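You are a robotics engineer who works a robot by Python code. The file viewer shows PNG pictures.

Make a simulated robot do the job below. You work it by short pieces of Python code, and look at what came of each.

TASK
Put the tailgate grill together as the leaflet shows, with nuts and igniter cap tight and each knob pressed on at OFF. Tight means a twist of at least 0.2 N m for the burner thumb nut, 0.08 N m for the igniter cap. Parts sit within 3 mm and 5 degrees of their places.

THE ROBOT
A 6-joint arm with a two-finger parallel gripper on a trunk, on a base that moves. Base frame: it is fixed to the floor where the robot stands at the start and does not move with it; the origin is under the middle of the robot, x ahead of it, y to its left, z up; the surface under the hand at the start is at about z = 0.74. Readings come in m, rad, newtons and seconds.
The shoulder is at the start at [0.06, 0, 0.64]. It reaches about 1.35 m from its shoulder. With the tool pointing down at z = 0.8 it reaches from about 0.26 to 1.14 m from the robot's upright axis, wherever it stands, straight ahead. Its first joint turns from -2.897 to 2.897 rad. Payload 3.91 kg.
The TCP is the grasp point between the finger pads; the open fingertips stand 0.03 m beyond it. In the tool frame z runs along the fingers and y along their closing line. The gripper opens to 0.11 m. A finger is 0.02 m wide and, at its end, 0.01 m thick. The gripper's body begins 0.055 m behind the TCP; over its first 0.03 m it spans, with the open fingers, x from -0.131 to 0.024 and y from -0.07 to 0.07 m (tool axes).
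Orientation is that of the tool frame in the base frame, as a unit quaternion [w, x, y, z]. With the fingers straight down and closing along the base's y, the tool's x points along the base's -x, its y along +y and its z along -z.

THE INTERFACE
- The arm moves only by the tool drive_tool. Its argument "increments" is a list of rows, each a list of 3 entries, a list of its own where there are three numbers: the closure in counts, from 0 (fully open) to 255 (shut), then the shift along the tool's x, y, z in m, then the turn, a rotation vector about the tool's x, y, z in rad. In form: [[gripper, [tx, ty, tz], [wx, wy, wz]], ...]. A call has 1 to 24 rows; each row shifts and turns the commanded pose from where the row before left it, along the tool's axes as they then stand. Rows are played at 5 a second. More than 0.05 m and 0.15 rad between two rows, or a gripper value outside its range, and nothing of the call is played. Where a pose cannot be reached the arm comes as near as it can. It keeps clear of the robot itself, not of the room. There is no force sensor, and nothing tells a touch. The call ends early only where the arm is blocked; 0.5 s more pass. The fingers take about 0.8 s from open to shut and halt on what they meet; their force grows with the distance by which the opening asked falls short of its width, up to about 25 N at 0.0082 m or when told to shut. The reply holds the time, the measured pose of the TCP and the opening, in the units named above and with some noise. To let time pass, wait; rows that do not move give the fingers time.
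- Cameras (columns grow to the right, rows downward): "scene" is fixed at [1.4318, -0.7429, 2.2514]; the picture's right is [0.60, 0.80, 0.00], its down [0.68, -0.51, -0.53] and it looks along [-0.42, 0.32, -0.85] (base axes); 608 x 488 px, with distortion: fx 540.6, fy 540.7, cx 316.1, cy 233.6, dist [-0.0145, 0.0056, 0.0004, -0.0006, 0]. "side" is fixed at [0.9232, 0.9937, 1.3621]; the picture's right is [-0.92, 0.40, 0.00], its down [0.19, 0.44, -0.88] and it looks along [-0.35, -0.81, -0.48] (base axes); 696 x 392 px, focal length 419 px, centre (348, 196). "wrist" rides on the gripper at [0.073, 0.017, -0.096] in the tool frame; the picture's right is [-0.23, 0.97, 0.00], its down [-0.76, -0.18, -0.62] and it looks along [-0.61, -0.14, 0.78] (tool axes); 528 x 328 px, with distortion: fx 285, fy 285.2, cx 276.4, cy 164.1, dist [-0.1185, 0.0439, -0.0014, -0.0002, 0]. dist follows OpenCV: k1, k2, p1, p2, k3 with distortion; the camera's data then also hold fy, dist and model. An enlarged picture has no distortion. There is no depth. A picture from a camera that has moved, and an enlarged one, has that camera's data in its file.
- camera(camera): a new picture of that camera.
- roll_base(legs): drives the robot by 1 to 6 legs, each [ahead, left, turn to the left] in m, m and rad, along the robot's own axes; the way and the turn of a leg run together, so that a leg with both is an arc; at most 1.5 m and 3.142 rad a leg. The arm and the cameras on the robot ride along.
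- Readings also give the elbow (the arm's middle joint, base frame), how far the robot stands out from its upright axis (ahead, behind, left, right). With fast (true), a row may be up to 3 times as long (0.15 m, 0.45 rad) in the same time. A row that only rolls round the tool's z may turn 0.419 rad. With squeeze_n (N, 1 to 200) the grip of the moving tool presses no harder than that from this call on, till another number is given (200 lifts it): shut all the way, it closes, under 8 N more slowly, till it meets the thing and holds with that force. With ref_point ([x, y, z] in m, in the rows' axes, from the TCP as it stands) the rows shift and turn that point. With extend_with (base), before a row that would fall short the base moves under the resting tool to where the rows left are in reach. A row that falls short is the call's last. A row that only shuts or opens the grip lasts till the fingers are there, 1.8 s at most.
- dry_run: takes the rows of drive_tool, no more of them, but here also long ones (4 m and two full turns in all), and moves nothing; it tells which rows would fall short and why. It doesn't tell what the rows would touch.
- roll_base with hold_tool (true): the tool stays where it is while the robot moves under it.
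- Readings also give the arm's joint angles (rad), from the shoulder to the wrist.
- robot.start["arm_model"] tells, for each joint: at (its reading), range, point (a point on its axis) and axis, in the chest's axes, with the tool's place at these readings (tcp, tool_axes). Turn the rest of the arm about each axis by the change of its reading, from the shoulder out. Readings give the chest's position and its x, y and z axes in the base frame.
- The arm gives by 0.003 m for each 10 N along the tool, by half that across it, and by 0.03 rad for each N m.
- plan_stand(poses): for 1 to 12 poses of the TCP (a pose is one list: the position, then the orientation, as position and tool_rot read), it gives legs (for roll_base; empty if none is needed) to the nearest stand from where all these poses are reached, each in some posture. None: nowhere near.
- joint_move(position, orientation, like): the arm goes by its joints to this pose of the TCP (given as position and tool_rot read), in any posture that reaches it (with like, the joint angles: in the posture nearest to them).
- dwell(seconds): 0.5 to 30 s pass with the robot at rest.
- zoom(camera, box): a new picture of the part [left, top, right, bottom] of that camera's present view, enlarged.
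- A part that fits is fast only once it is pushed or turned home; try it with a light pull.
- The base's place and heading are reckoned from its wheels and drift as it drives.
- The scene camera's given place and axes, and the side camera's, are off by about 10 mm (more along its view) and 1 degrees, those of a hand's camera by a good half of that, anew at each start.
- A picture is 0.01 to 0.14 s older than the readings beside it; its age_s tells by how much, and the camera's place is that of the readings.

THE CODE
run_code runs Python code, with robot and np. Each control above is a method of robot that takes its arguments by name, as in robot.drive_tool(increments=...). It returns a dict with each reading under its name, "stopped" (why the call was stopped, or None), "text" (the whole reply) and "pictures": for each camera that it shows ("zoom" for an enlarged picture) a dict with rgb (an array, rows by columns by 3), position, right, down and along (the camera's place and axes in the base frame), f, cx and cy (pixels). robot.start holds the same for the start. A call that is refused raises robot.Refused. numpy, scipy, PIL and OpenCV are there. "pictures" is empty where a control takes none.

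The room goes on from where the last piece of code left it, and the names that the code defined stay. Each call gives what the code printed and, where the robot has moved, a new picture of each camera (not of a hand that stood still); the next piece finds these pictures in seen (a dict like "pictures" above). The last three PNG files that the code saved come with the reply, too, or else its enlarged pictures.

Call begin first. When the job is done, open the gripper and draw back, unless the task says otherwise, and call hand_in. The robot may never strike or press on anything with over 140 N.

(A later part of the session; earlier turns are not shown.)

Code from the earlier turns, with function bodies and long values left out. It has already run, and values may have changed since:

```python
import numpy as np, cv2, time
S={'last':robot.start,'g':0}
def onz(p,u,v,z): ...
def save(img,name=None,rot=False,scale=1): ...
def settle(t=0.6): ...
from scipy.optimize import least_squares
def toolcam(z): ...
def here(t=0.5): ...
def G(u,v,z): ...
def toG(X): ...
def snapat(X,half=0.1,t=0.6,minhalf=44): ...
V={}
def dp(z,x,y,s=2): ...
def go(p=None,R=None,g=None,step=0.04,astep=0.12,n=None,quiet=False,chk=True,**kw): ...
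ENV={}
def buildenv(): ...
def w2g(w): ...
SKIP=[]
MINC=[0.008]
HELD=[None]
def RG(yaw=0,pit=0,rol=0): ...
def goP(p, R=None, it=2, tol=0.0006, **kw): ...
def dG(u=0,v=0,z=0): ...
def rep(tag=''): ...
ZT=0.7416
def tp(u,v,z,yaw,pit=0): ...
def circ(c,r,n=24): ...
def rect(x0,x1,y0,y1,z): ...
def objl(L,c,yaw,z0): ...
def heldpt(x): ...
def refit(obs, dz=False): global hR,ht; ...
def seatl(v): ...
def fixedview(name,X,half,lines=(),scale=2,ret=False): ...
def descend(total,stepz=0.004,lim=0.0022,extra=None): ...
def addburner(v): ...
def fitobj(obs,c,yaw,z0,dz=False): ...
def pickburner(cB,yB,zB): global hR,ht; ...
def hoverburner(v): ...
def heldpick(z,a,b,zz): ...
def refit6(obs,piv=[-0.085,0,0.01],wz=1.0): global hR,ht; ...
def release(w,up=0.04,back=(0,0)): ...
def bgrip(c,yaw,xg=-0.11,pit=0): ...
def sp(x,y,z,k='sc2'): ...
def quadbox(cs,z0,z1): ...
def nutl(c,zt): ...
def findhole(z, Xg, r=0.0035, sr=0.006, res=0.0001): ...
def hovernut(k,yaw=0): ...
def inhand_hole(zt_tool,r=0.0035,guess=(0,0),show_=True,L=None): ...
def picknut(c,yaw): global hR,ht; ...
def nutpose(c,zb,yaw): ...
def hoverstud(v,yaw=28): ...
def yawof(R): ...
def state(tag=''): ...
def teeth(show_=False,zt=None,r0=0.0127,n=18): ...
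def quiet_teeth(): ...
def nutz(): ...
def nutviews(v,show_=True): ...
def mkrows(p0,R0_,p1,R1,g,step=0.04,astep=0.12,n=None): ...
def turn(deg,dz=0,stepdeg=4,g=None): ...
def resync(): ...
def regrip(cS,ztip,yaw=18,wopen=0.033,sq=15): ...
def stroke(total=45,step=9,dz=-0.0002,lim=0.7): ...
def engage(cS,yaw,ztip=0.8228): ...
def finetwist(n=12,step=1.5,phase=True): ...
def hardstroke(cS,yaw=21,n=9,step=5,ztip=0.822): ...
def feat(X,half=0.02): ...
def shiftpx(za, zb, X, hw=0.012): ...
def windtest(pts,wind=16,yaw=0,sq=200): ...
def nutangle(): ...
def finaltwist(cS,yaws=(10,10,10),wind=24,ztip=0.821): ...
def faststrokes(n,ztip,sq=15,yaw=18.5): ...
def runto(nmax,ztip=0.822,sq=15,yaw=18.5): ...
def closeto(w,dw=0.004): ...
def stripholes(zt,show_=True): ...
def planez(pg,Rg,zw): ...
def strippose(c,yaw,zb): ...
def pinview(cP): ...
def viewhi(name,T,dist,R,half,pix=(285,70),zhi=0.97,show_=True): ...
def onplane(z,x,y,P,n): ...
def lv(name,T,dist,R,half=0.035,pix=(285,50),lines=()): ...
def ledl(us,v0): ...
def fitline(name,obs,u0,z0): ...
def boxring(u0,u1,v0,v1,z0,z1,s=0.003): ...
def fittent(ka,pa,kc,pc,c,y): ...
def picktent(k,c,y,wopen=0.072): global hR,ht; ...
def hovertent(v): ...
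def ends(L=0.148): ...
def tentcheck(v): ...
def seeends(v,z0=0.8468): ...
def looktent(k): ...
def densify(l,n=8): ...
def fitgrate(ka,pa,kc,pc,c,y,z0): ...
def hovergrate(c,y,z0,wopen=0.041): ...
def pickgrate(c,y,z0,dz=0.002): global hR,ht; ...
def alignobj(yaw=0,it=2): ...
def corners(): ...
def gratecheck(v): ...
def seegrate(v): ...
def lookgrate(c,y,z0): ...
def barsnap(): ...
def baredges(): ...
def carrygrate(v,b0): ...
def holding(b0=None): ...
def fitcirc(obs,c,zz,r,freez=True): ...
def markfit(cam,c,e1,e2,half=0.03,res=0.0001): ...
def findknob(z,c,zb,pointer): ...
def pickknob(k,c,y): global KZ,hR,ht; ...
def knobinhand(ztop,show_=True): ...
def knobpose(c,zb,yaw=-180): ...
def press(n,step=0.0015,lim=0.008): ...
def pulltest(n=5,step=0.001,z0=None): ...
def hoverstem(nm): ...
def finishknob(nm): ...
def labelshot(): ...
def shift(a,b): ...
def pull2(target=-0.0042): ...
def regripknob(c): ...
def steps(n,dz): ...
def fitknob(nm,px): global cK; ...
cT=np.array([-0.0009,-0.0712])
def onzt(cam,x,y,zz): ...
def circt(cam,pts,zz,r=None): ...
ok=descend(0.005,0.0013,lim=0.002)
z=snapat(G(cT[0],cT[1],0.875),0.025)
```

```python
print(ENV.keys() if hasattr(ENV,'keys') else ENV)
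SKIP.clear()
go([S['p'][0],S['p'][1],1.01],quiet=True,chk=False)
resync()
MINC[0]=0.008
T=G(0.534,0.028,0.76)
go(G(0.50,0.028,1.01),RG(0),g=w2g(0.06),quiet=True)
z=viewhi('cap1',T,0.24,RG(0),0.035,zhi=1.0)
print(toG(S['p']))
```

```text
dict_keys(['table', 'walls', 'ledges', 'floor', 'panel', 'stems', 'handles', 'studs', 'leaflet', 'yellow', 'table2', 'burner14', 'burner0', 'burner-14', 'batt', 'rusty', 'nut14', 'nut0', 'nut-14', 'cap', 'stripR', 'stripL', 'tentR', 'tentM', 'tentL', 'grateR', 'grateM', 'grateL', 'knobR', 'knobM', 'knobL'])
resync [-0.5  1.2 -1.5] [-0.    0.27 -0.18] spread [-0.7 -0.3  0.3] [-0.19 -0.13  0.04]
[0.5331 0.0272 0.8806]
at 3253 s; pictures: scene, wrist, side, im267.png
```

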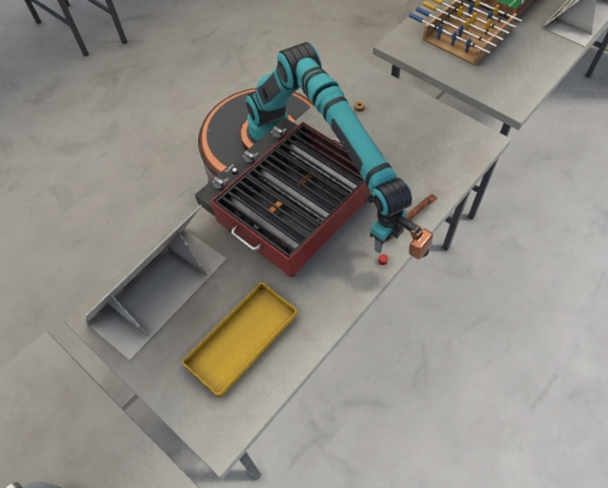

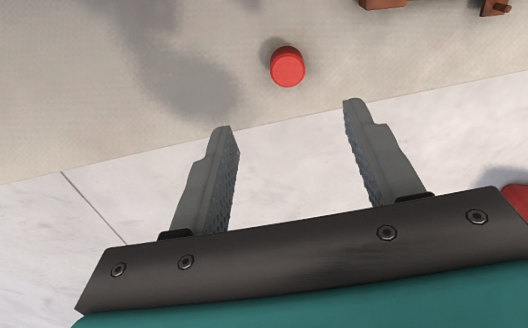

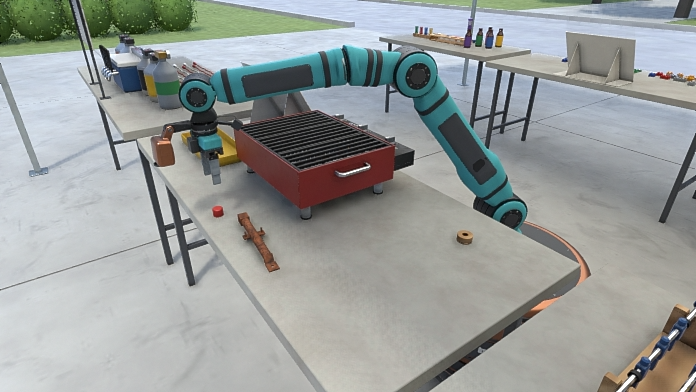

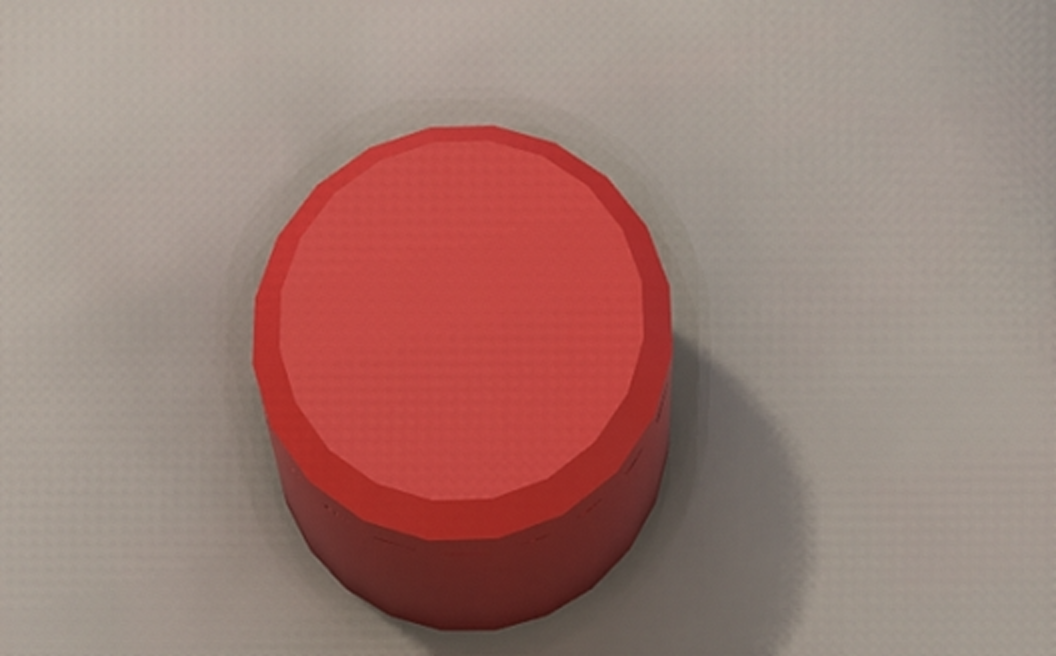

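```python
z=viewhi('cap2',T,0.20,RG(45),0.030,zhi=0.9)
z=viewhi('cap3',T,0.20,RG(-30),0.030,zhi=0.9)
print(toG(S['p']), S['last']['joint_angles'] if 'joint_angles' in S['last'] else S['last'].keys())
```

```text
[0.5436 0.0193 0.843 ] dict_keys(['stopped', 'text', 'clock', 'position', 'tool_rot', 'gripper_width', 'joint angles', 'elbow', 'robot x, y, heading', 'stands out', 'chest position', 'chest axes', 'pictures'])
at 3258 s; pictures: scene, wrist, side, im268.png, im269.png
```

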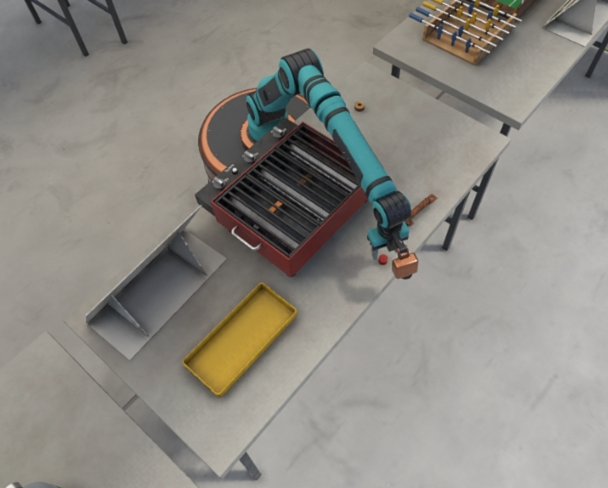

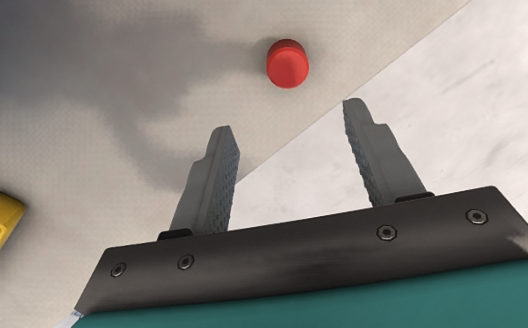

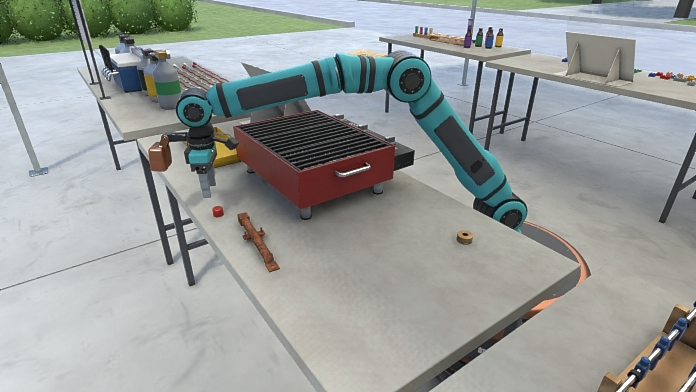

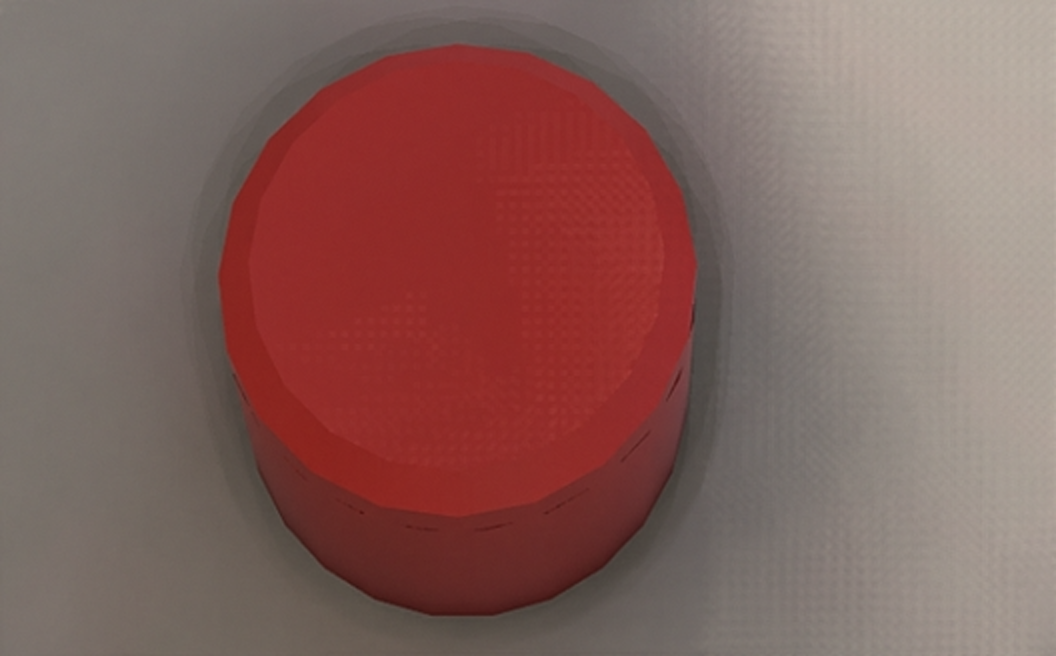

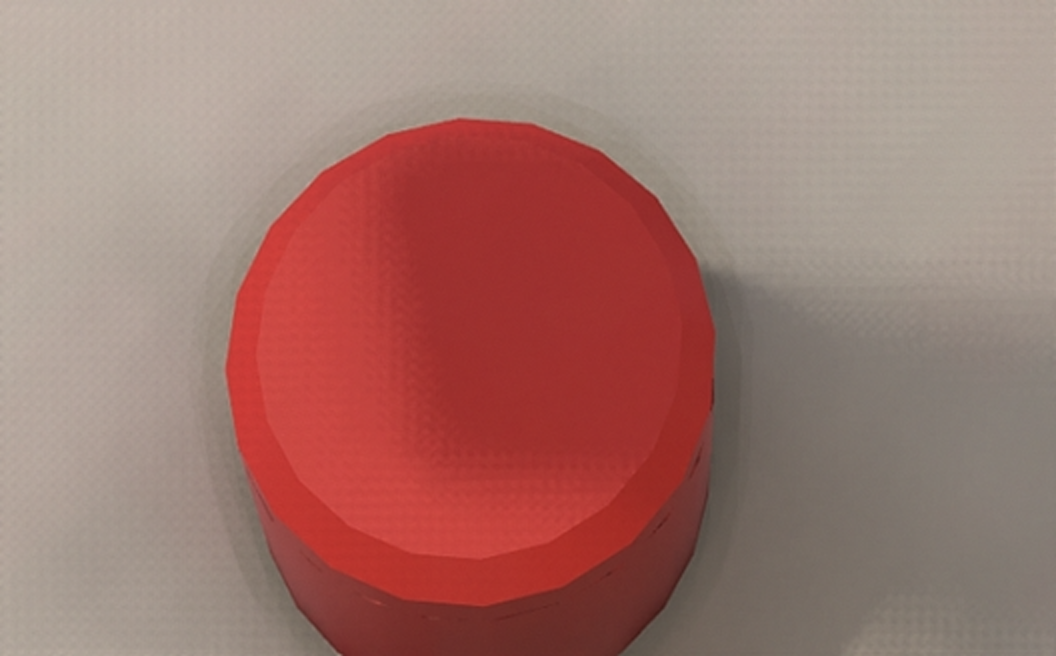

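```python
obsC={'cap1':dict(top=[(462,141),(281,315),(643,315),(462,499),(553,156),(372,160),(330,451),(596,446)],sh=[(432,127),(494,126),(253,358),(256,297),(670,290),(672,345),(491,538),(425,540),(608,175),(318,184)],bot=[(443,630),(499,629),(390,613),(553,610),(342,583),(599,578),(307,543)]),
'cap2':dict(top=[(249,262),(664,258),(455,468)],sh=[(459,44),(219,275),(697,268),(460,517),(384,506),(535,503),(268,138),(648,133)],bot=[(431,615),(494,615),(372,597),(553,596),(321,568),(605,566),(283,524)]),
'cap3':dict(top=[(257,352),(682,335),(483,558),(414,552)],sh=[(460,118),(532,124),(226,370),(715,335),(487,606),(412,601),(322,170),(657,196)],bot=[(297,608),(665,608)])}
def capfit(k):
    o=obsC[k]
    def f(x):
        r=[]
        for pts,zz,rr in [(o['top'],x[2],x[3]),(o['sh'],x[4],x[5]),(o['bot'],ZT,x[5])]:
            r+=[(np.linalg.norm(toG(onz(*dp(V[k],a,b),zz))[:2]-x[:2])-rr)*1000 for a,b in pts]
        return r
    s=least_squares(f,[0.534,0.028,0.762,0.012,0.76,0.014],x_scale=0.001); print(k,s.x.round(4),np.abs(s.fun).max().round(2)); return s.x
for k in obsC: capfit(k)
print(ENV['cap'] if not hasattr(ENV['cap'],'shape') else ENV['cap'].shape)
```

```text
cap1 [0.5345 0.0316 0.764  0.0125 0.7619 0.0144] 0.26
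cap2 [0.5338 0.0322 0.7644 0.0124 0.7622 0.0144] 0.13
cap3 [0.5342 0.0315 0.7645 0.0123 0.7625 0.0144] 0.07
(768, 3)
at 3258 s; pictures: none, as the robot has not moved
```

```python
cC=np.array([0.5342,0.0318]); capENV=ENV.pop('cap'); buildenv()
MINC[0]=0.003
p,R=tp(cC[0],cC[1],0.785,0,0) if isinstance(tp(cC[0],cC[1],0.785,0,0),tuple) else (tp(cC[0],cC[1],0.785,0,0),RG(0))
print(toG(p))
goP(p,R,g=w2g(0.046))
goP(p+dG(0,0,-0.037),R,step=0.012)
V['cap4']=snapat(G(cC[0],cC[1],0.757),0.03); save(V['cap4'],rot=True,scale=2)
```

```text
[0.5342 0.0318 0.815 ]
at G [0.5346 0.0329 0.8155] err mm [0.4 1.1 0.5] rot [0.37 0.09 0.02]
  clr (0.0065, 'fingers', 'table', 1.0)
at G [0.5335 0.0322 0.7783] err mm [-0.7  0.4  0.3] rot [0.42 0.05 0.01]
at 3267 s; pictures: scene, wrist, side, im270.png
```

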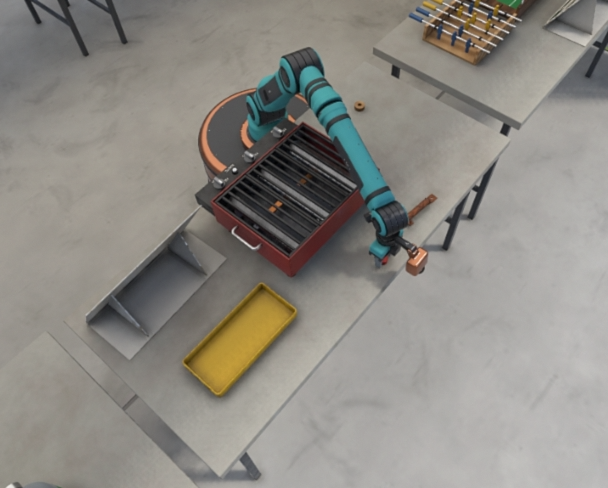

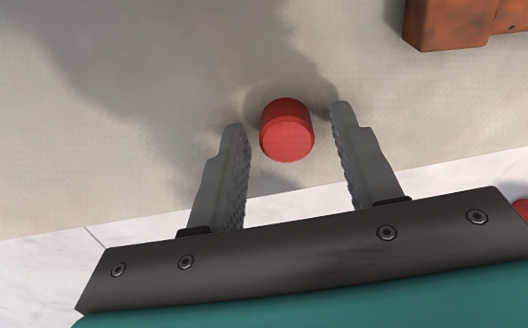

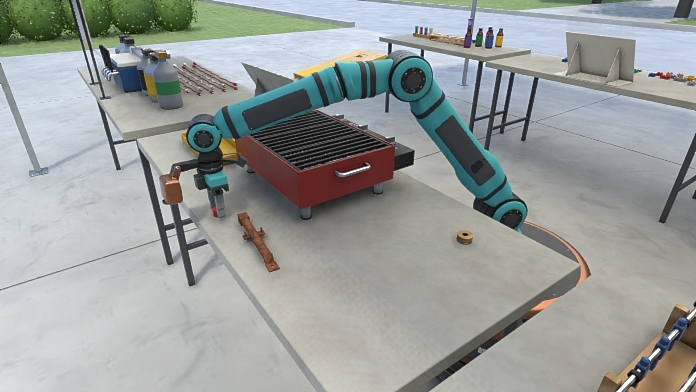

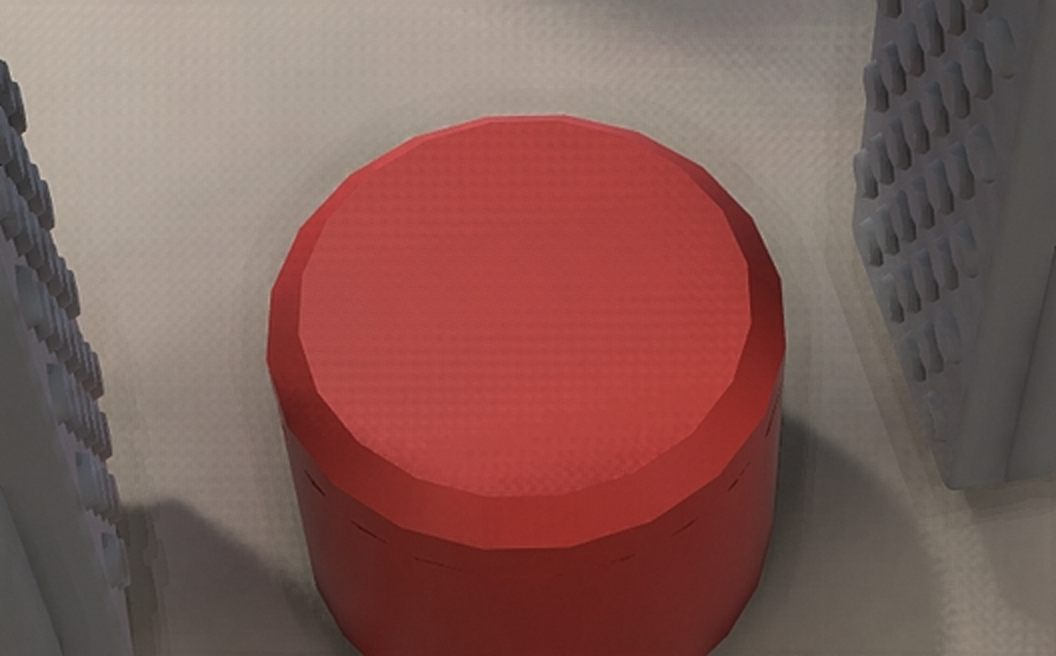

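```python
tc=toolcam(V['cap4'])
top=[(487,121),(559,120),(300,331),(302,273),(748,264),(751,322),(563,494),(485,496),(413,477),(635,473),(735,381),(317,389)]
sh=[(485,116),(563,115),(267,359),(271,291),(781,279),(786,346),(571,547),(486,549),(403,528),(651,523),(300,230),(750,219)]
zt_top=V['cap4']['TP'][2]-0.7642; print(zt_top)
circt(tc,top,zt_top); x=circt(tc,sh,zt_top+0.002)
P=np.array([onzt(tc,a,b,zt_top+0.002) for a,b in sh])[:,:2]-x[:2]
print(np.degrees(np.arctan2(P[:,1],P[:,0]))%18)
```

```text
0.014128190063213086
circ [ 1.29 -0.63 12.35] [ 0.06 -0.01 -0.09  0.02 -0.02 -0.07 -0.04  0.01  0.07  0.03  0.06 -0.01  0.  ]
circ [ 1.33 -0.61 14.28] [ 0.11  0.02 -0.03  0.01  0.02 -0.01  0.01 -0.02  0.02  0.06 -0.07 -0.12  0.  ]
[2.6596 2.8493 3.2211 3.1497 2.9616 2.7136 3.054  2.7009 2.8713 3.5262 2.6234 3.2076]
at 3267 s; pictures: none, as the robot has not moved
```

```python
go(S['p']+S['R']@np.array([0.0013,-0.0009,0]),RG(6),quiet=True,chk=False)
settle(0.5)
closeto(0.034,0.004) if False else go(g=w2g(0.034),quiet=True,chk=False)
go(g=255,quiet=True,chk=False,squeeze_n=12); settle(1.0)
rep()
V['cap5']=snapat(G(cC[0],cC[1],0.754),0.03); save(V['cap5'],rot=True,scale=2)
```

```text
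G [0.5331 0.0312 0.7776] lag mm [0.2 1.2 0.5] rot [ 0.06 -0.12  0.08] w 0.0283
at 3272 s; pictures: scene, wrist, side, im271.png
```

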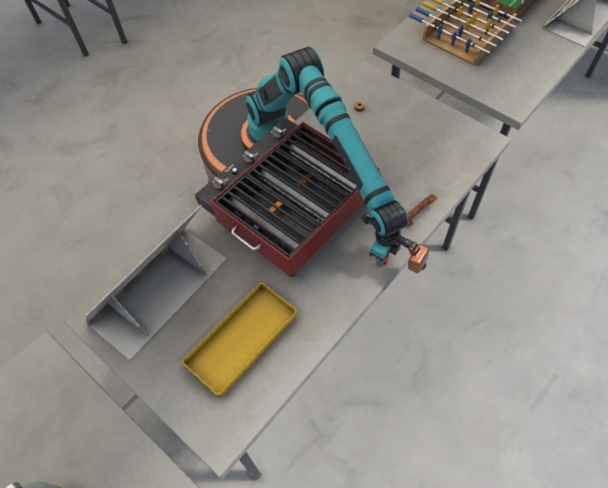

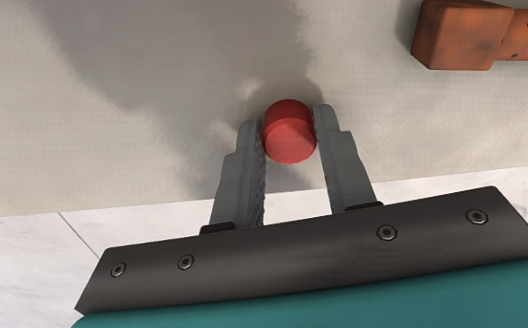

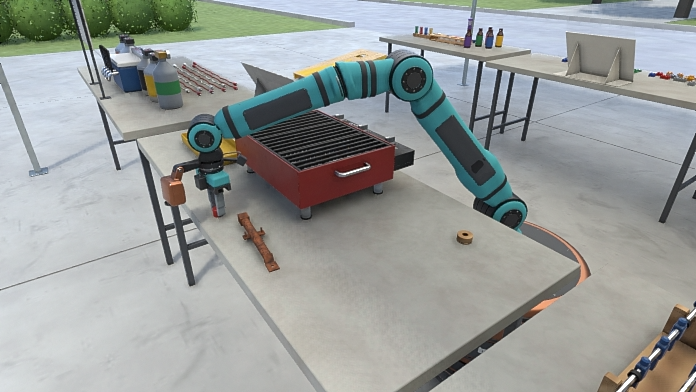

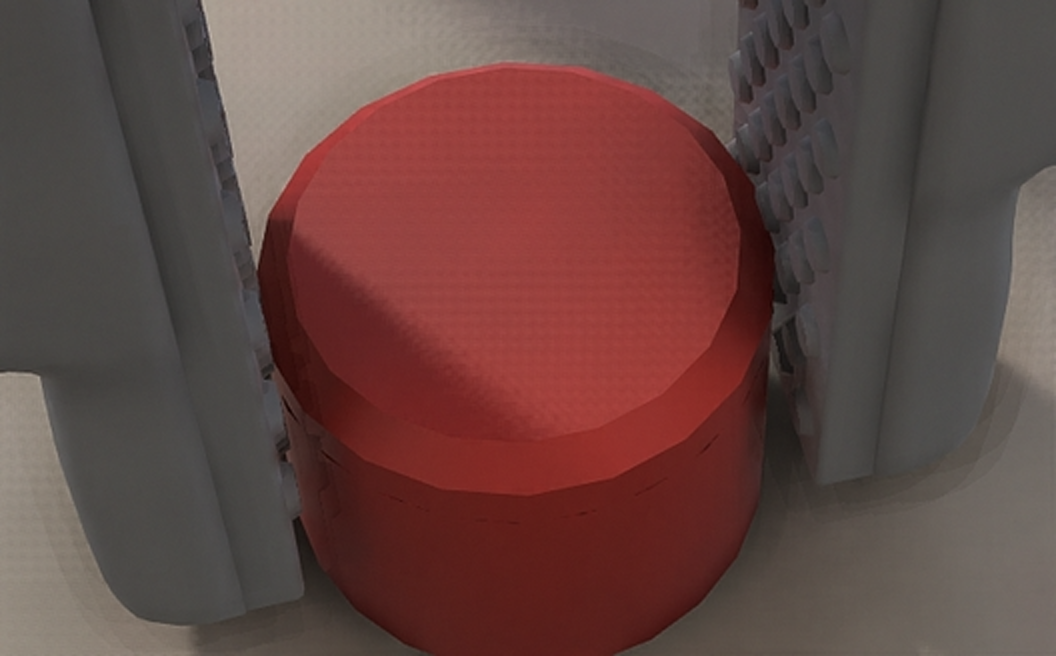

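```python
zgrip=V['cap5']['TP'][2]; print(zgrip, zgrip-ZT)
go(S['p']+dG(0,0,0.02),step=0.006,quiet=True,chk=False)
go(S['p']+dG(0,0,0.06),step=0.02,quiet=True,chk=False)
p,R=here(); V['cap6']=snapat(p+R@np.array([0,0,0.026]),0.028); save(V['cap6'],rot=True,scale=2); rep()
```

```text
0.777578973324656 0.03597897332465594
 G [0.5327 0.0297 0.8581] lag mm [-0.2 -0.3  0.9] rot [ 0.14 -0.17  0.1 ] w 0.0283
at 3276 s; pictures: scene, wrist, side, im272.png
```

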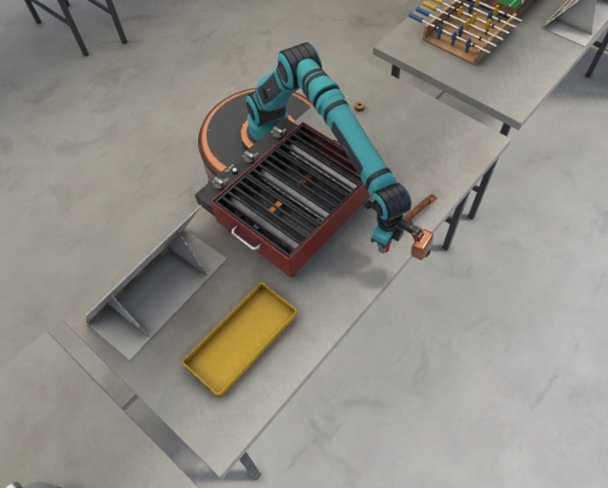

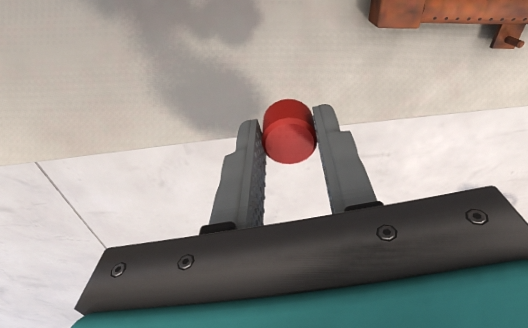

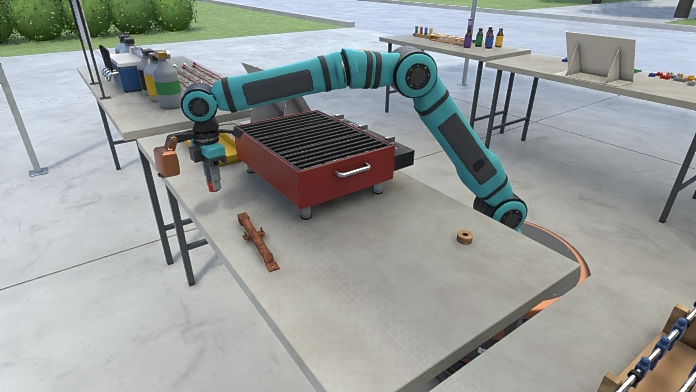

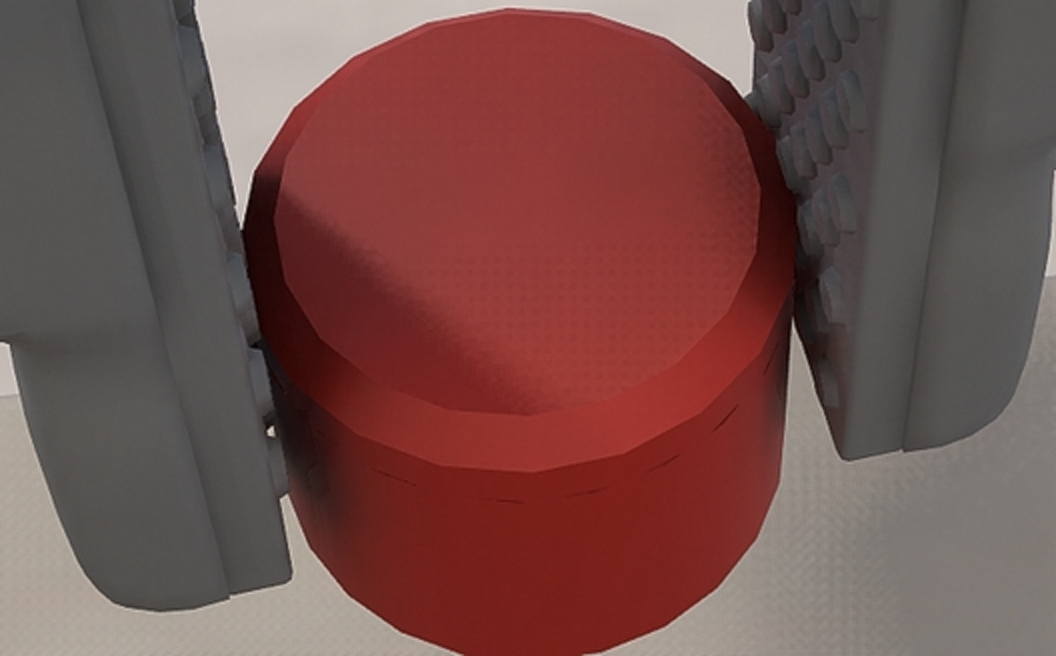

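```python
tc=toolcam(V['cap6'])
top=[(274,223),(285,169),(759,188),(756,250),(530,416),(452,410),(608,399),(376,382),(676,363),(321,340),(728,311)]
sh=[(512,8),(590,13),(438,19),(255,173),(531,472),(444,467),(621,453),(362,437),(699,413)]
bot=[(311,549),(401,632),(465,655),(602,651),(667,624),(719,583),(757,537),(779,482)]
zb=0.0362
xt=circt(tc,top,zb-0.0226); xs=circt(tc,sh,zb-0.0206); xb=circt(tc,bot,zb,r=0.0143)
ht=np.array([xs[0],xs[1],zb]); print(ht)
HELD[0]=np.array([[ht[0]+0.0144*np.cos(a),ht[1]+0.0144*np.sin(a),zz] for a in np.linspace(0,6.28,16) for zz in (zb,zb-0.01)])
```

```text
circ [ 0.41  0.56 12.22] [ 0.05 -0.08  0.    0.03  0.01 -0.03 -0.04 -0.   -0.03  0.07  0.02  0.  ]
circ [ 0.35  0.56 14.2 ] [-0.02  0.03  0.03 -0.05 -0.01  0.05 -0.05  0.03 -0.    0.  ]
circ [ 0.24  0.54 14.3 ] [-0.05  0.02  0.03  0.01  0.   -0.07  0.03 -0.01 -0.01]
[0.0003 0.0006 0.0362]
at 3276 s; pictures: none, as the robot has not moved
```

```python
ht=np.array([0.0003,0.0005,0.0362])
MINC[0]=0.008
go([S['p'][0],S['p'][1],1.01],quiet=True)
p,R=nutpose(cT,0.97,0)
go(p,R,quiet=True)
MINC[0]=0.003
p,R=nutpose(cT,0.900,0)
goP(p,R,step=0.02)
V['capA']=snapat(G(cT[0],cT[1],0.882),0.035); save(V['capA'],rot=True,scale=2)
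```

```text
at G [-0.0008 -0.0694  0.9361] err mm [-0.2  2.3 -0.1] rot [0.2  0.04 0.15]
at 3285 s; pictures: scene, wrist, side, im273.png
```

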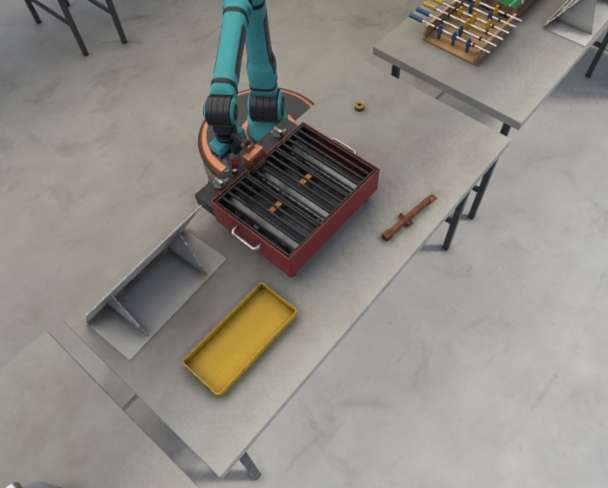

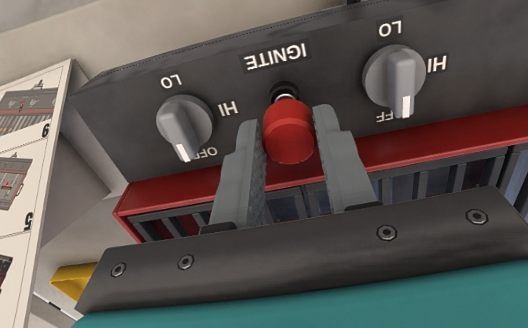

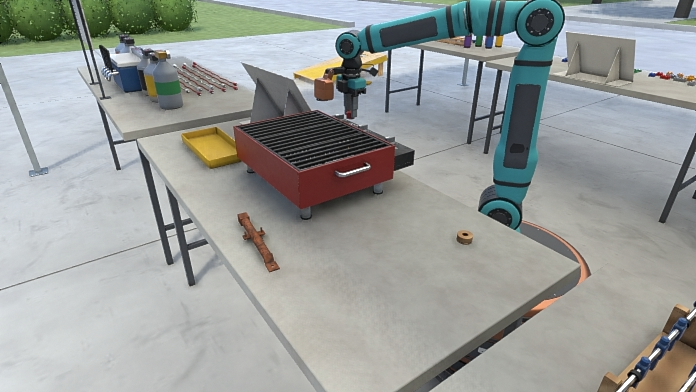

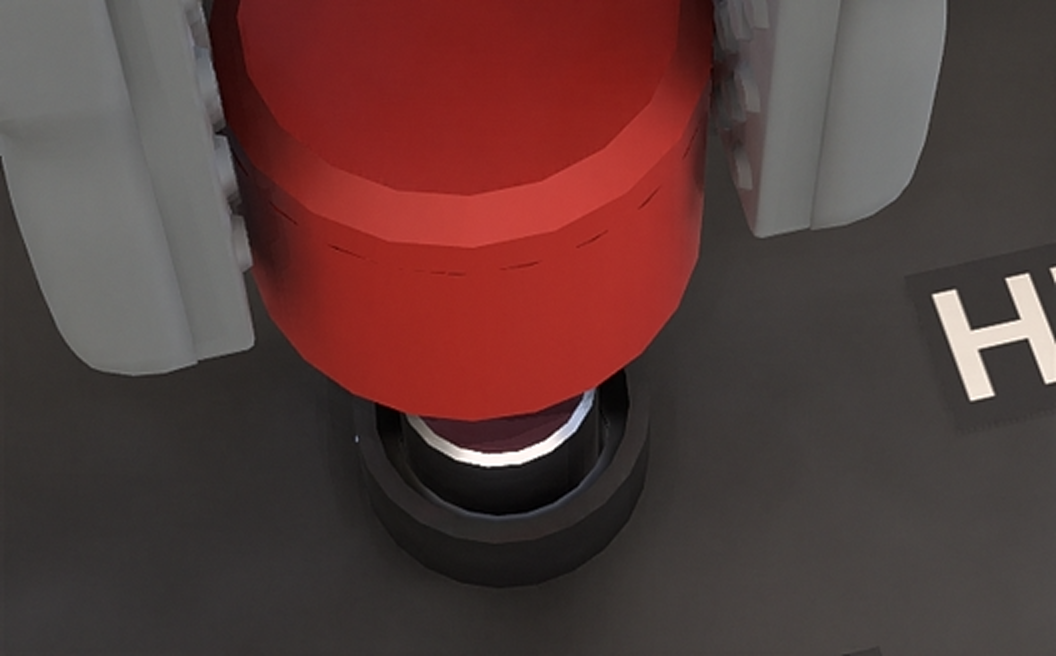

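```python
z=V['capA']; a=np.array(z['rgb']).astype(float); b=np.clip((a/255)**0.6*255*1.5-30,0,255)
cz=lambda zz,r,c=cT: np.array([G(c[0]+r*np.cos(t),c[1]+r*np.sin(t),zz) for t in np.linspace(0,2*np.pi,60)])
zz=dict(z); zz['rgb']=b.astype(np.uint8); save(zz,rot=True,scale=2)
tc=toolcam(z); h=z['TP'][2]
x1=circt(tc,[(497,587),(456,583),(540,582),(420,567),(577,566),(392,541),(611,542),(634,508),(374,508)],h-0.8655,r=0.0105)
x2=circt(tc,[(500,542),(456,538),(540,536),(420,522),(580,518),(386,493),(615,488),(365,457),(641,450),(649,410)],h-0.8715,r=0.0105)
print('ht',ht*1000)
```

```text
circ [ 0.72 -0.4  10.49] [-0.05  0.13 -0.05  0.16 -0.11  0.02  0.04 -0.02 -0.21 -0.03]
circ [-0.12 -0.56 10.5 ] [ 0.01  0.12 -0.02  0.06 -0.08 -0.   -0.11 -0.12  0.08  0.02 -0.01]
ht [ 0.3  0.5 36.2]
at 3285 s; pictures: im274.png
```

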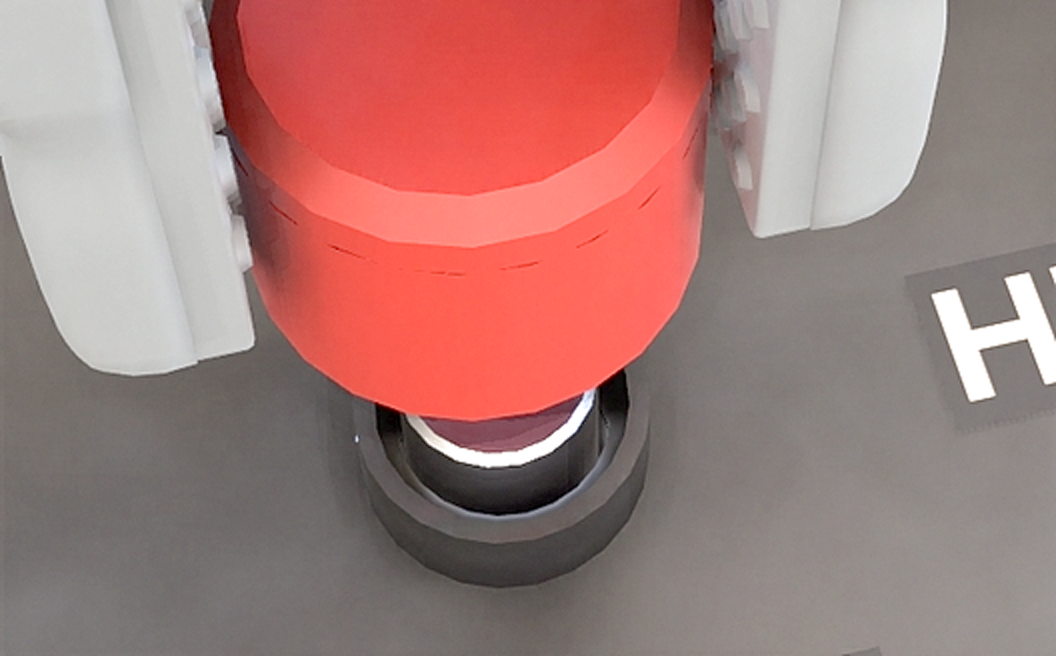

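```python
SKIP[:]=[('held','stems'),('fingers','stems')]
go(S['p']+S['R']@np.array([0,-0.0010,0]),quiet=True,chk=False)
descend(0.018,0.006,lim=0.003)
V['capB']=snapat(G(cT[0],cT[1],0.876),0.028); z=V['capB']
def bright(z):
    a=np.array(z['rgb']).astype(float); zz=dict(z); zz['rgb']=np.clip((a/255)**0.6*255*1.5-30,0,255).astype(np.uint8); return zz
save(bright(z),rot=True,scale=2)
```

```text
obj [-0.0006 -0.0712  0.8935] lag [-0.3 -0.5 -0.7] rot [ 0.25 -0.    0.08]
  obj [-0.0004 -0.0715  0.8878] lag [-0.1 -0.7 -0.4] rot [ 0.21 -0.02  0.13]
  obj [-0.0013 -0.0705  0.8827] lag [-1.   0.2  0.5] rot [ 0.23 -0.01  0.15]
at 3291 s; pictures: scene, wrist, side, im275.png
```

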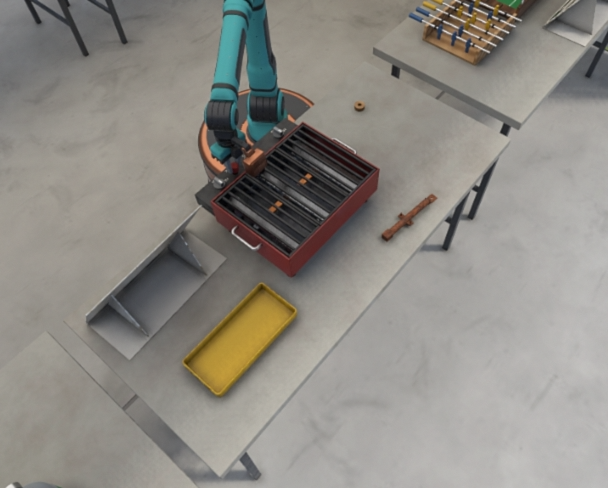

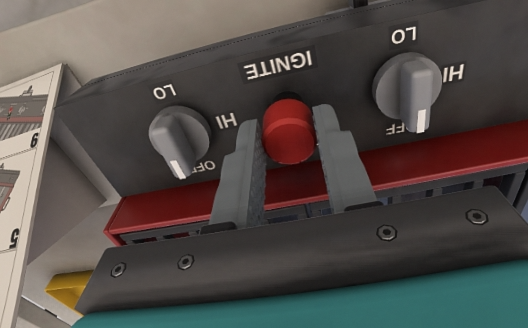

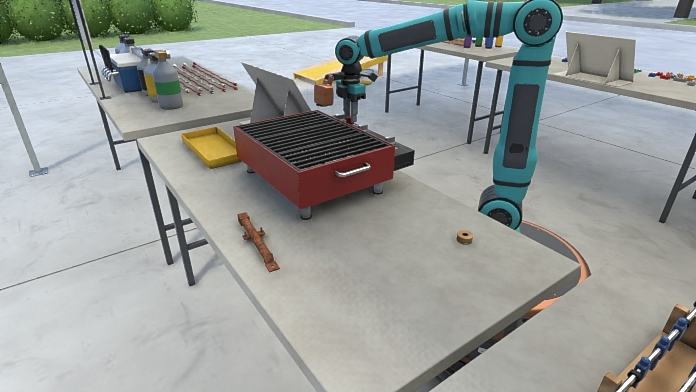

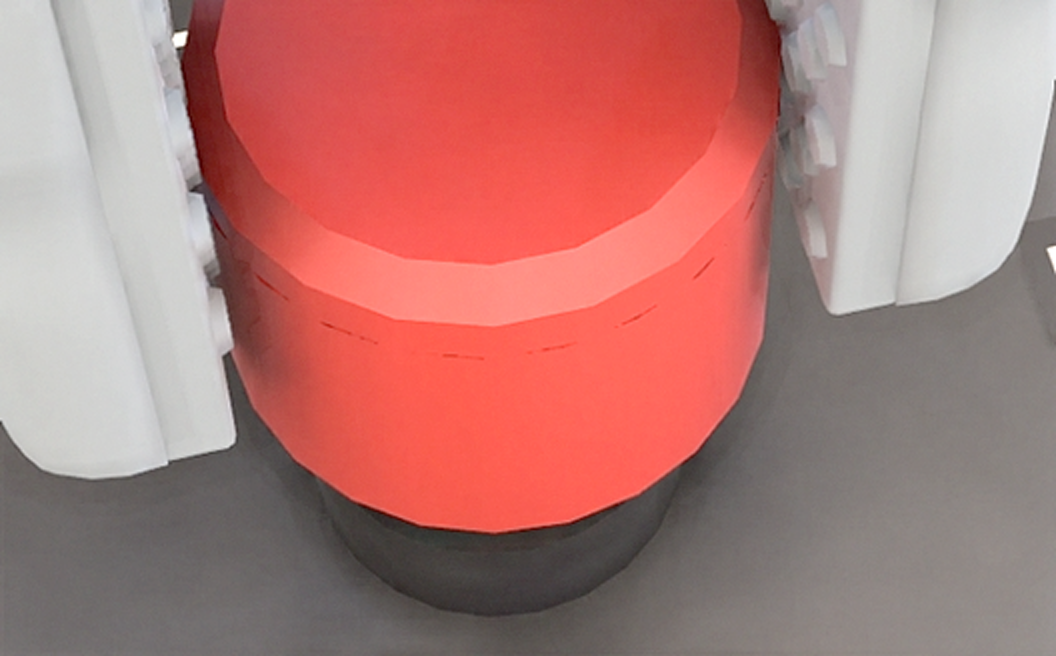

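```python
tc=toolcam(z); h=z['TP'][2]
x1=circt(tc,[(499,615),(444,609),(553,607),(396,589),(602,586),(358,557),(638,555),(333,516),(664,515)],h-0.8655,r=0.0105)
xb=circt(tc,[(495,533),(421,526),(569,522),(352,500),(640,493),(295,459),(699,449),(253,407),(741,394),(764,335)],0.0362,r=0.0143)
refshot=z
ok=descend(0.014,0.002,lim=0.002); print(ok)
V['capC']=snapat(G(cT[0],cT[1],0.876),0.028); save(bright(V['capC']),rot=True,scale=2)
```

```text
circ [ 0.72  0.96 10.48] [ 0.01  0.05  0.02  0.05  0.07 -0.02 -0.02 -0.16 -0.16 -0.06]
circ [ 0.31  0.49 14.3 ] [ 0.02  0.05 -0.02  0.01 -0.02 -0.03 -0.   -0.02 -0.   -0.   -0.01]
  obj [-0.0006 -0.0712  0.8792] lag [-0.3 -0.4 -1.1] rot [ 0.22 -0.04  0.12]
  obj [-0.001  -0.0709  0.8784] lag [-0.7 -0.1  0.2] rot [ 0.22 -0.01  0.13]
  obj [-0.0012 -0.0712  0.8762] lag [-0.9 -0.5 -0.1] rot [0.23 0.02 0.08]
  obj [ 0.0001 -0.0699  0.8748] lag [0.5 0.8 0.5] rot [0.28 0.08 0.07]
  obj [ 0.0003 -0.0699  0.8746] lag [0.7 0.8 2.3] rot [0.27 0.08 0.08]
  obj [ 0.0016 -0.0712  0.8738] lag [ 1.8 -0.4  3.5] rot [ 0.17 -0.16  0.17]
  contact
False
at 3298 s; pictures: scene, wrist, side, im276.png
```

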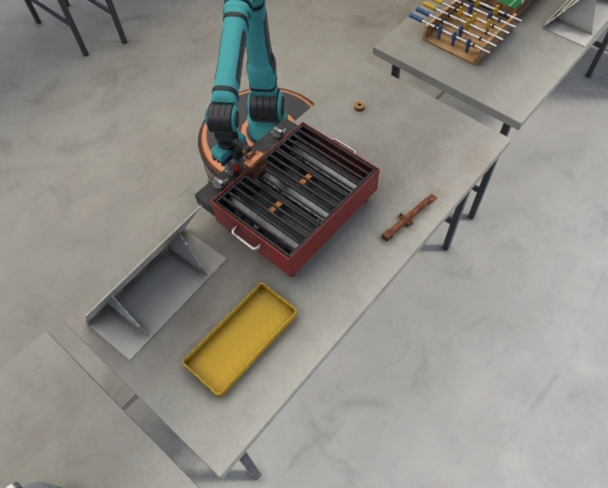

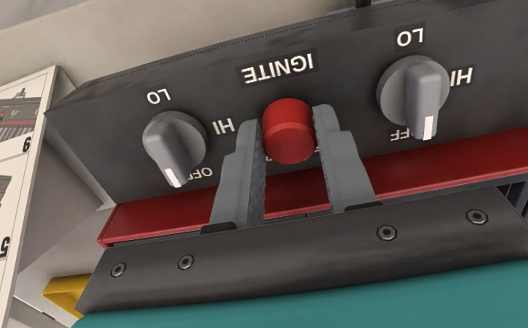

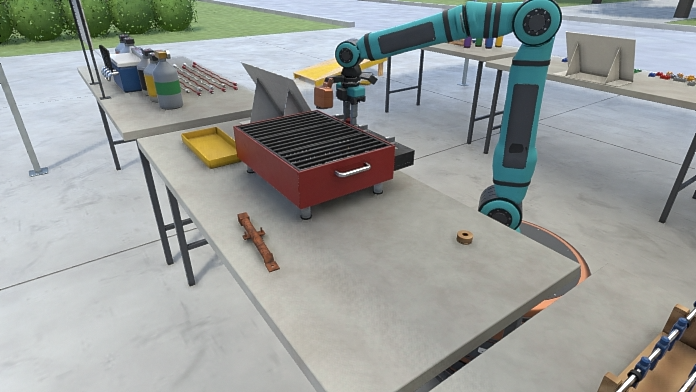

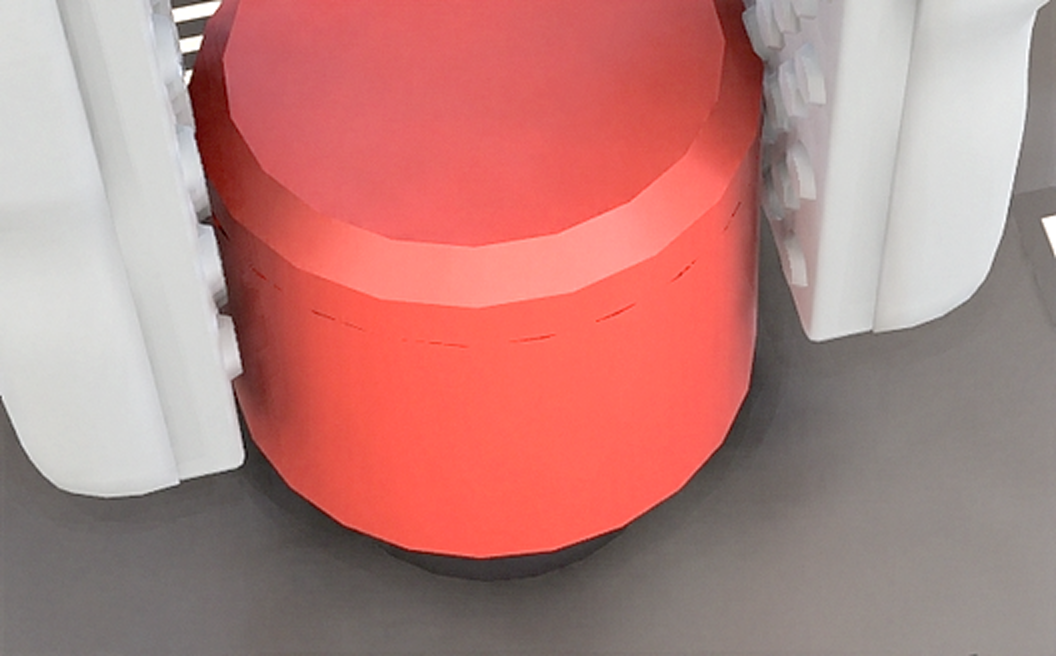

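```python
def capin(z,top,sh,bot):
    tc=toolcam(z)
    def ring(pts,C,n,rr):
        out=[]
        for a,b in pts:
            P0=onzt(tc,a,b,0.0); P1=onzt(tc,a,b,0.05); d=P1-P0; t=((C-P0)@n)/(d@n); out.append((np.linalg.norm(P0+t*d-C)-rr)*1000)
        return out
    def f(x):
        n=np.array([x[3],x[4],1.0]); n/=np.linalg.norm(n); C=x[:3]
        return ring(top,C-n*0.0226,n,0.01222)+ring(sh,C-n*0.0206,n,0.0142)+ring(bot,C,n,0.0143)
    s=least_squares(f,[0,0,0.036,0,0],x_scale=[0.001]*3+[0.05]*2); x=s.x
    print('bottom centre',(x[:3]*1000).round(2),'tilt deg',np.degrees(x[3:]).round(1),'res',np.abs(s.fun).max().round(2)); return x
xC=capin(V['capC'],[(224,67),(235,125),(268,177),(324,218),(395,241),(474,247),(555,233),(630,201),(686,154),(718,98),(725,39)],[(191,90),(204,165),(236,220),(298,269),(381,299),(476,307),(573,291),(660,253),(724,196)],[(253,441),(287,488),(343,527),(409,551),(483,558),(558,549),(626,526),(683,489),(724,443),(749,390)])
xB=capin(V['capB'],[(216,55),(226,116),(268,190),(328,235),(407,261),(494,265),(579,246),(655,207),(710,153),(738,91)],[(297,281),(393,319),(494,326),(595,304),(683,259),(745,194)],[(495,533),(421,526),(569,522),(352,500),(640,493),(295,459),(699,449),(253,407),(741,394),(764,335)])
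h=V['capC']['TP'][2]
x1=circt(toolcam(V['capC']),[(490,581),(438,575),(545,573),(395,556),(592,552)],h-0.8655,r=0.0105)
```

```text
bottom centre [ 2.17  0.82 35.65] tilt deg [7.7 1.2] res 0.15
bottom centre [ 0.6   0.52 35.44] tilt deg [-0.4 -0.2] res 0.18
circ [ 2.12  1.11 10.5 ] [ 0.03  0.05  0.01 -0.06 -0.04 -0.  ]
at 3298 s; pictures: none, as the robot has not moved
```

```python
pContact=S['p'].copy()
go(S['p']+dG(0,0,0.004),step=0.002,quiet=True,chk=False); rep('unloaded')
V['capD']=snapat(G(cT[0],cT[1],0.876),0.028); save(bright(V['capD']),rot=True,scale=2)
go(S['p']+dG(0,0,0.045),step=0.008,quiet=True,chk=False); rep()
V['capE']=snapat(G(cT[0],cT[1],0.872),0.025); save(bright(V['capE']),rot=True,scale=2)
go(S['p']+dG(0,0.141,0),step=0.03,quiet=True); rep()
```

```text
unloaded G [ 0.0007 -0.0719  0.9103] lag mm [ 0.7 -0.5 -0.2] rot [ 0.15 -0.12  0.13] w 0.0278
 G [-0.0003 -0.0725  0.9557] lag mm [-0.3 -1.1  0.3] rot [ 0.17 -0.12  0.14] w 0.0278
 G [-0.0007  0.0702  0.9567] lag mm [-0.7  0.6  1.3] rot [ 0.18 -0.16  0.15] w 0.0278
at 3305 s; pictures: scene, wrist, side, im277.png, im278.png
```

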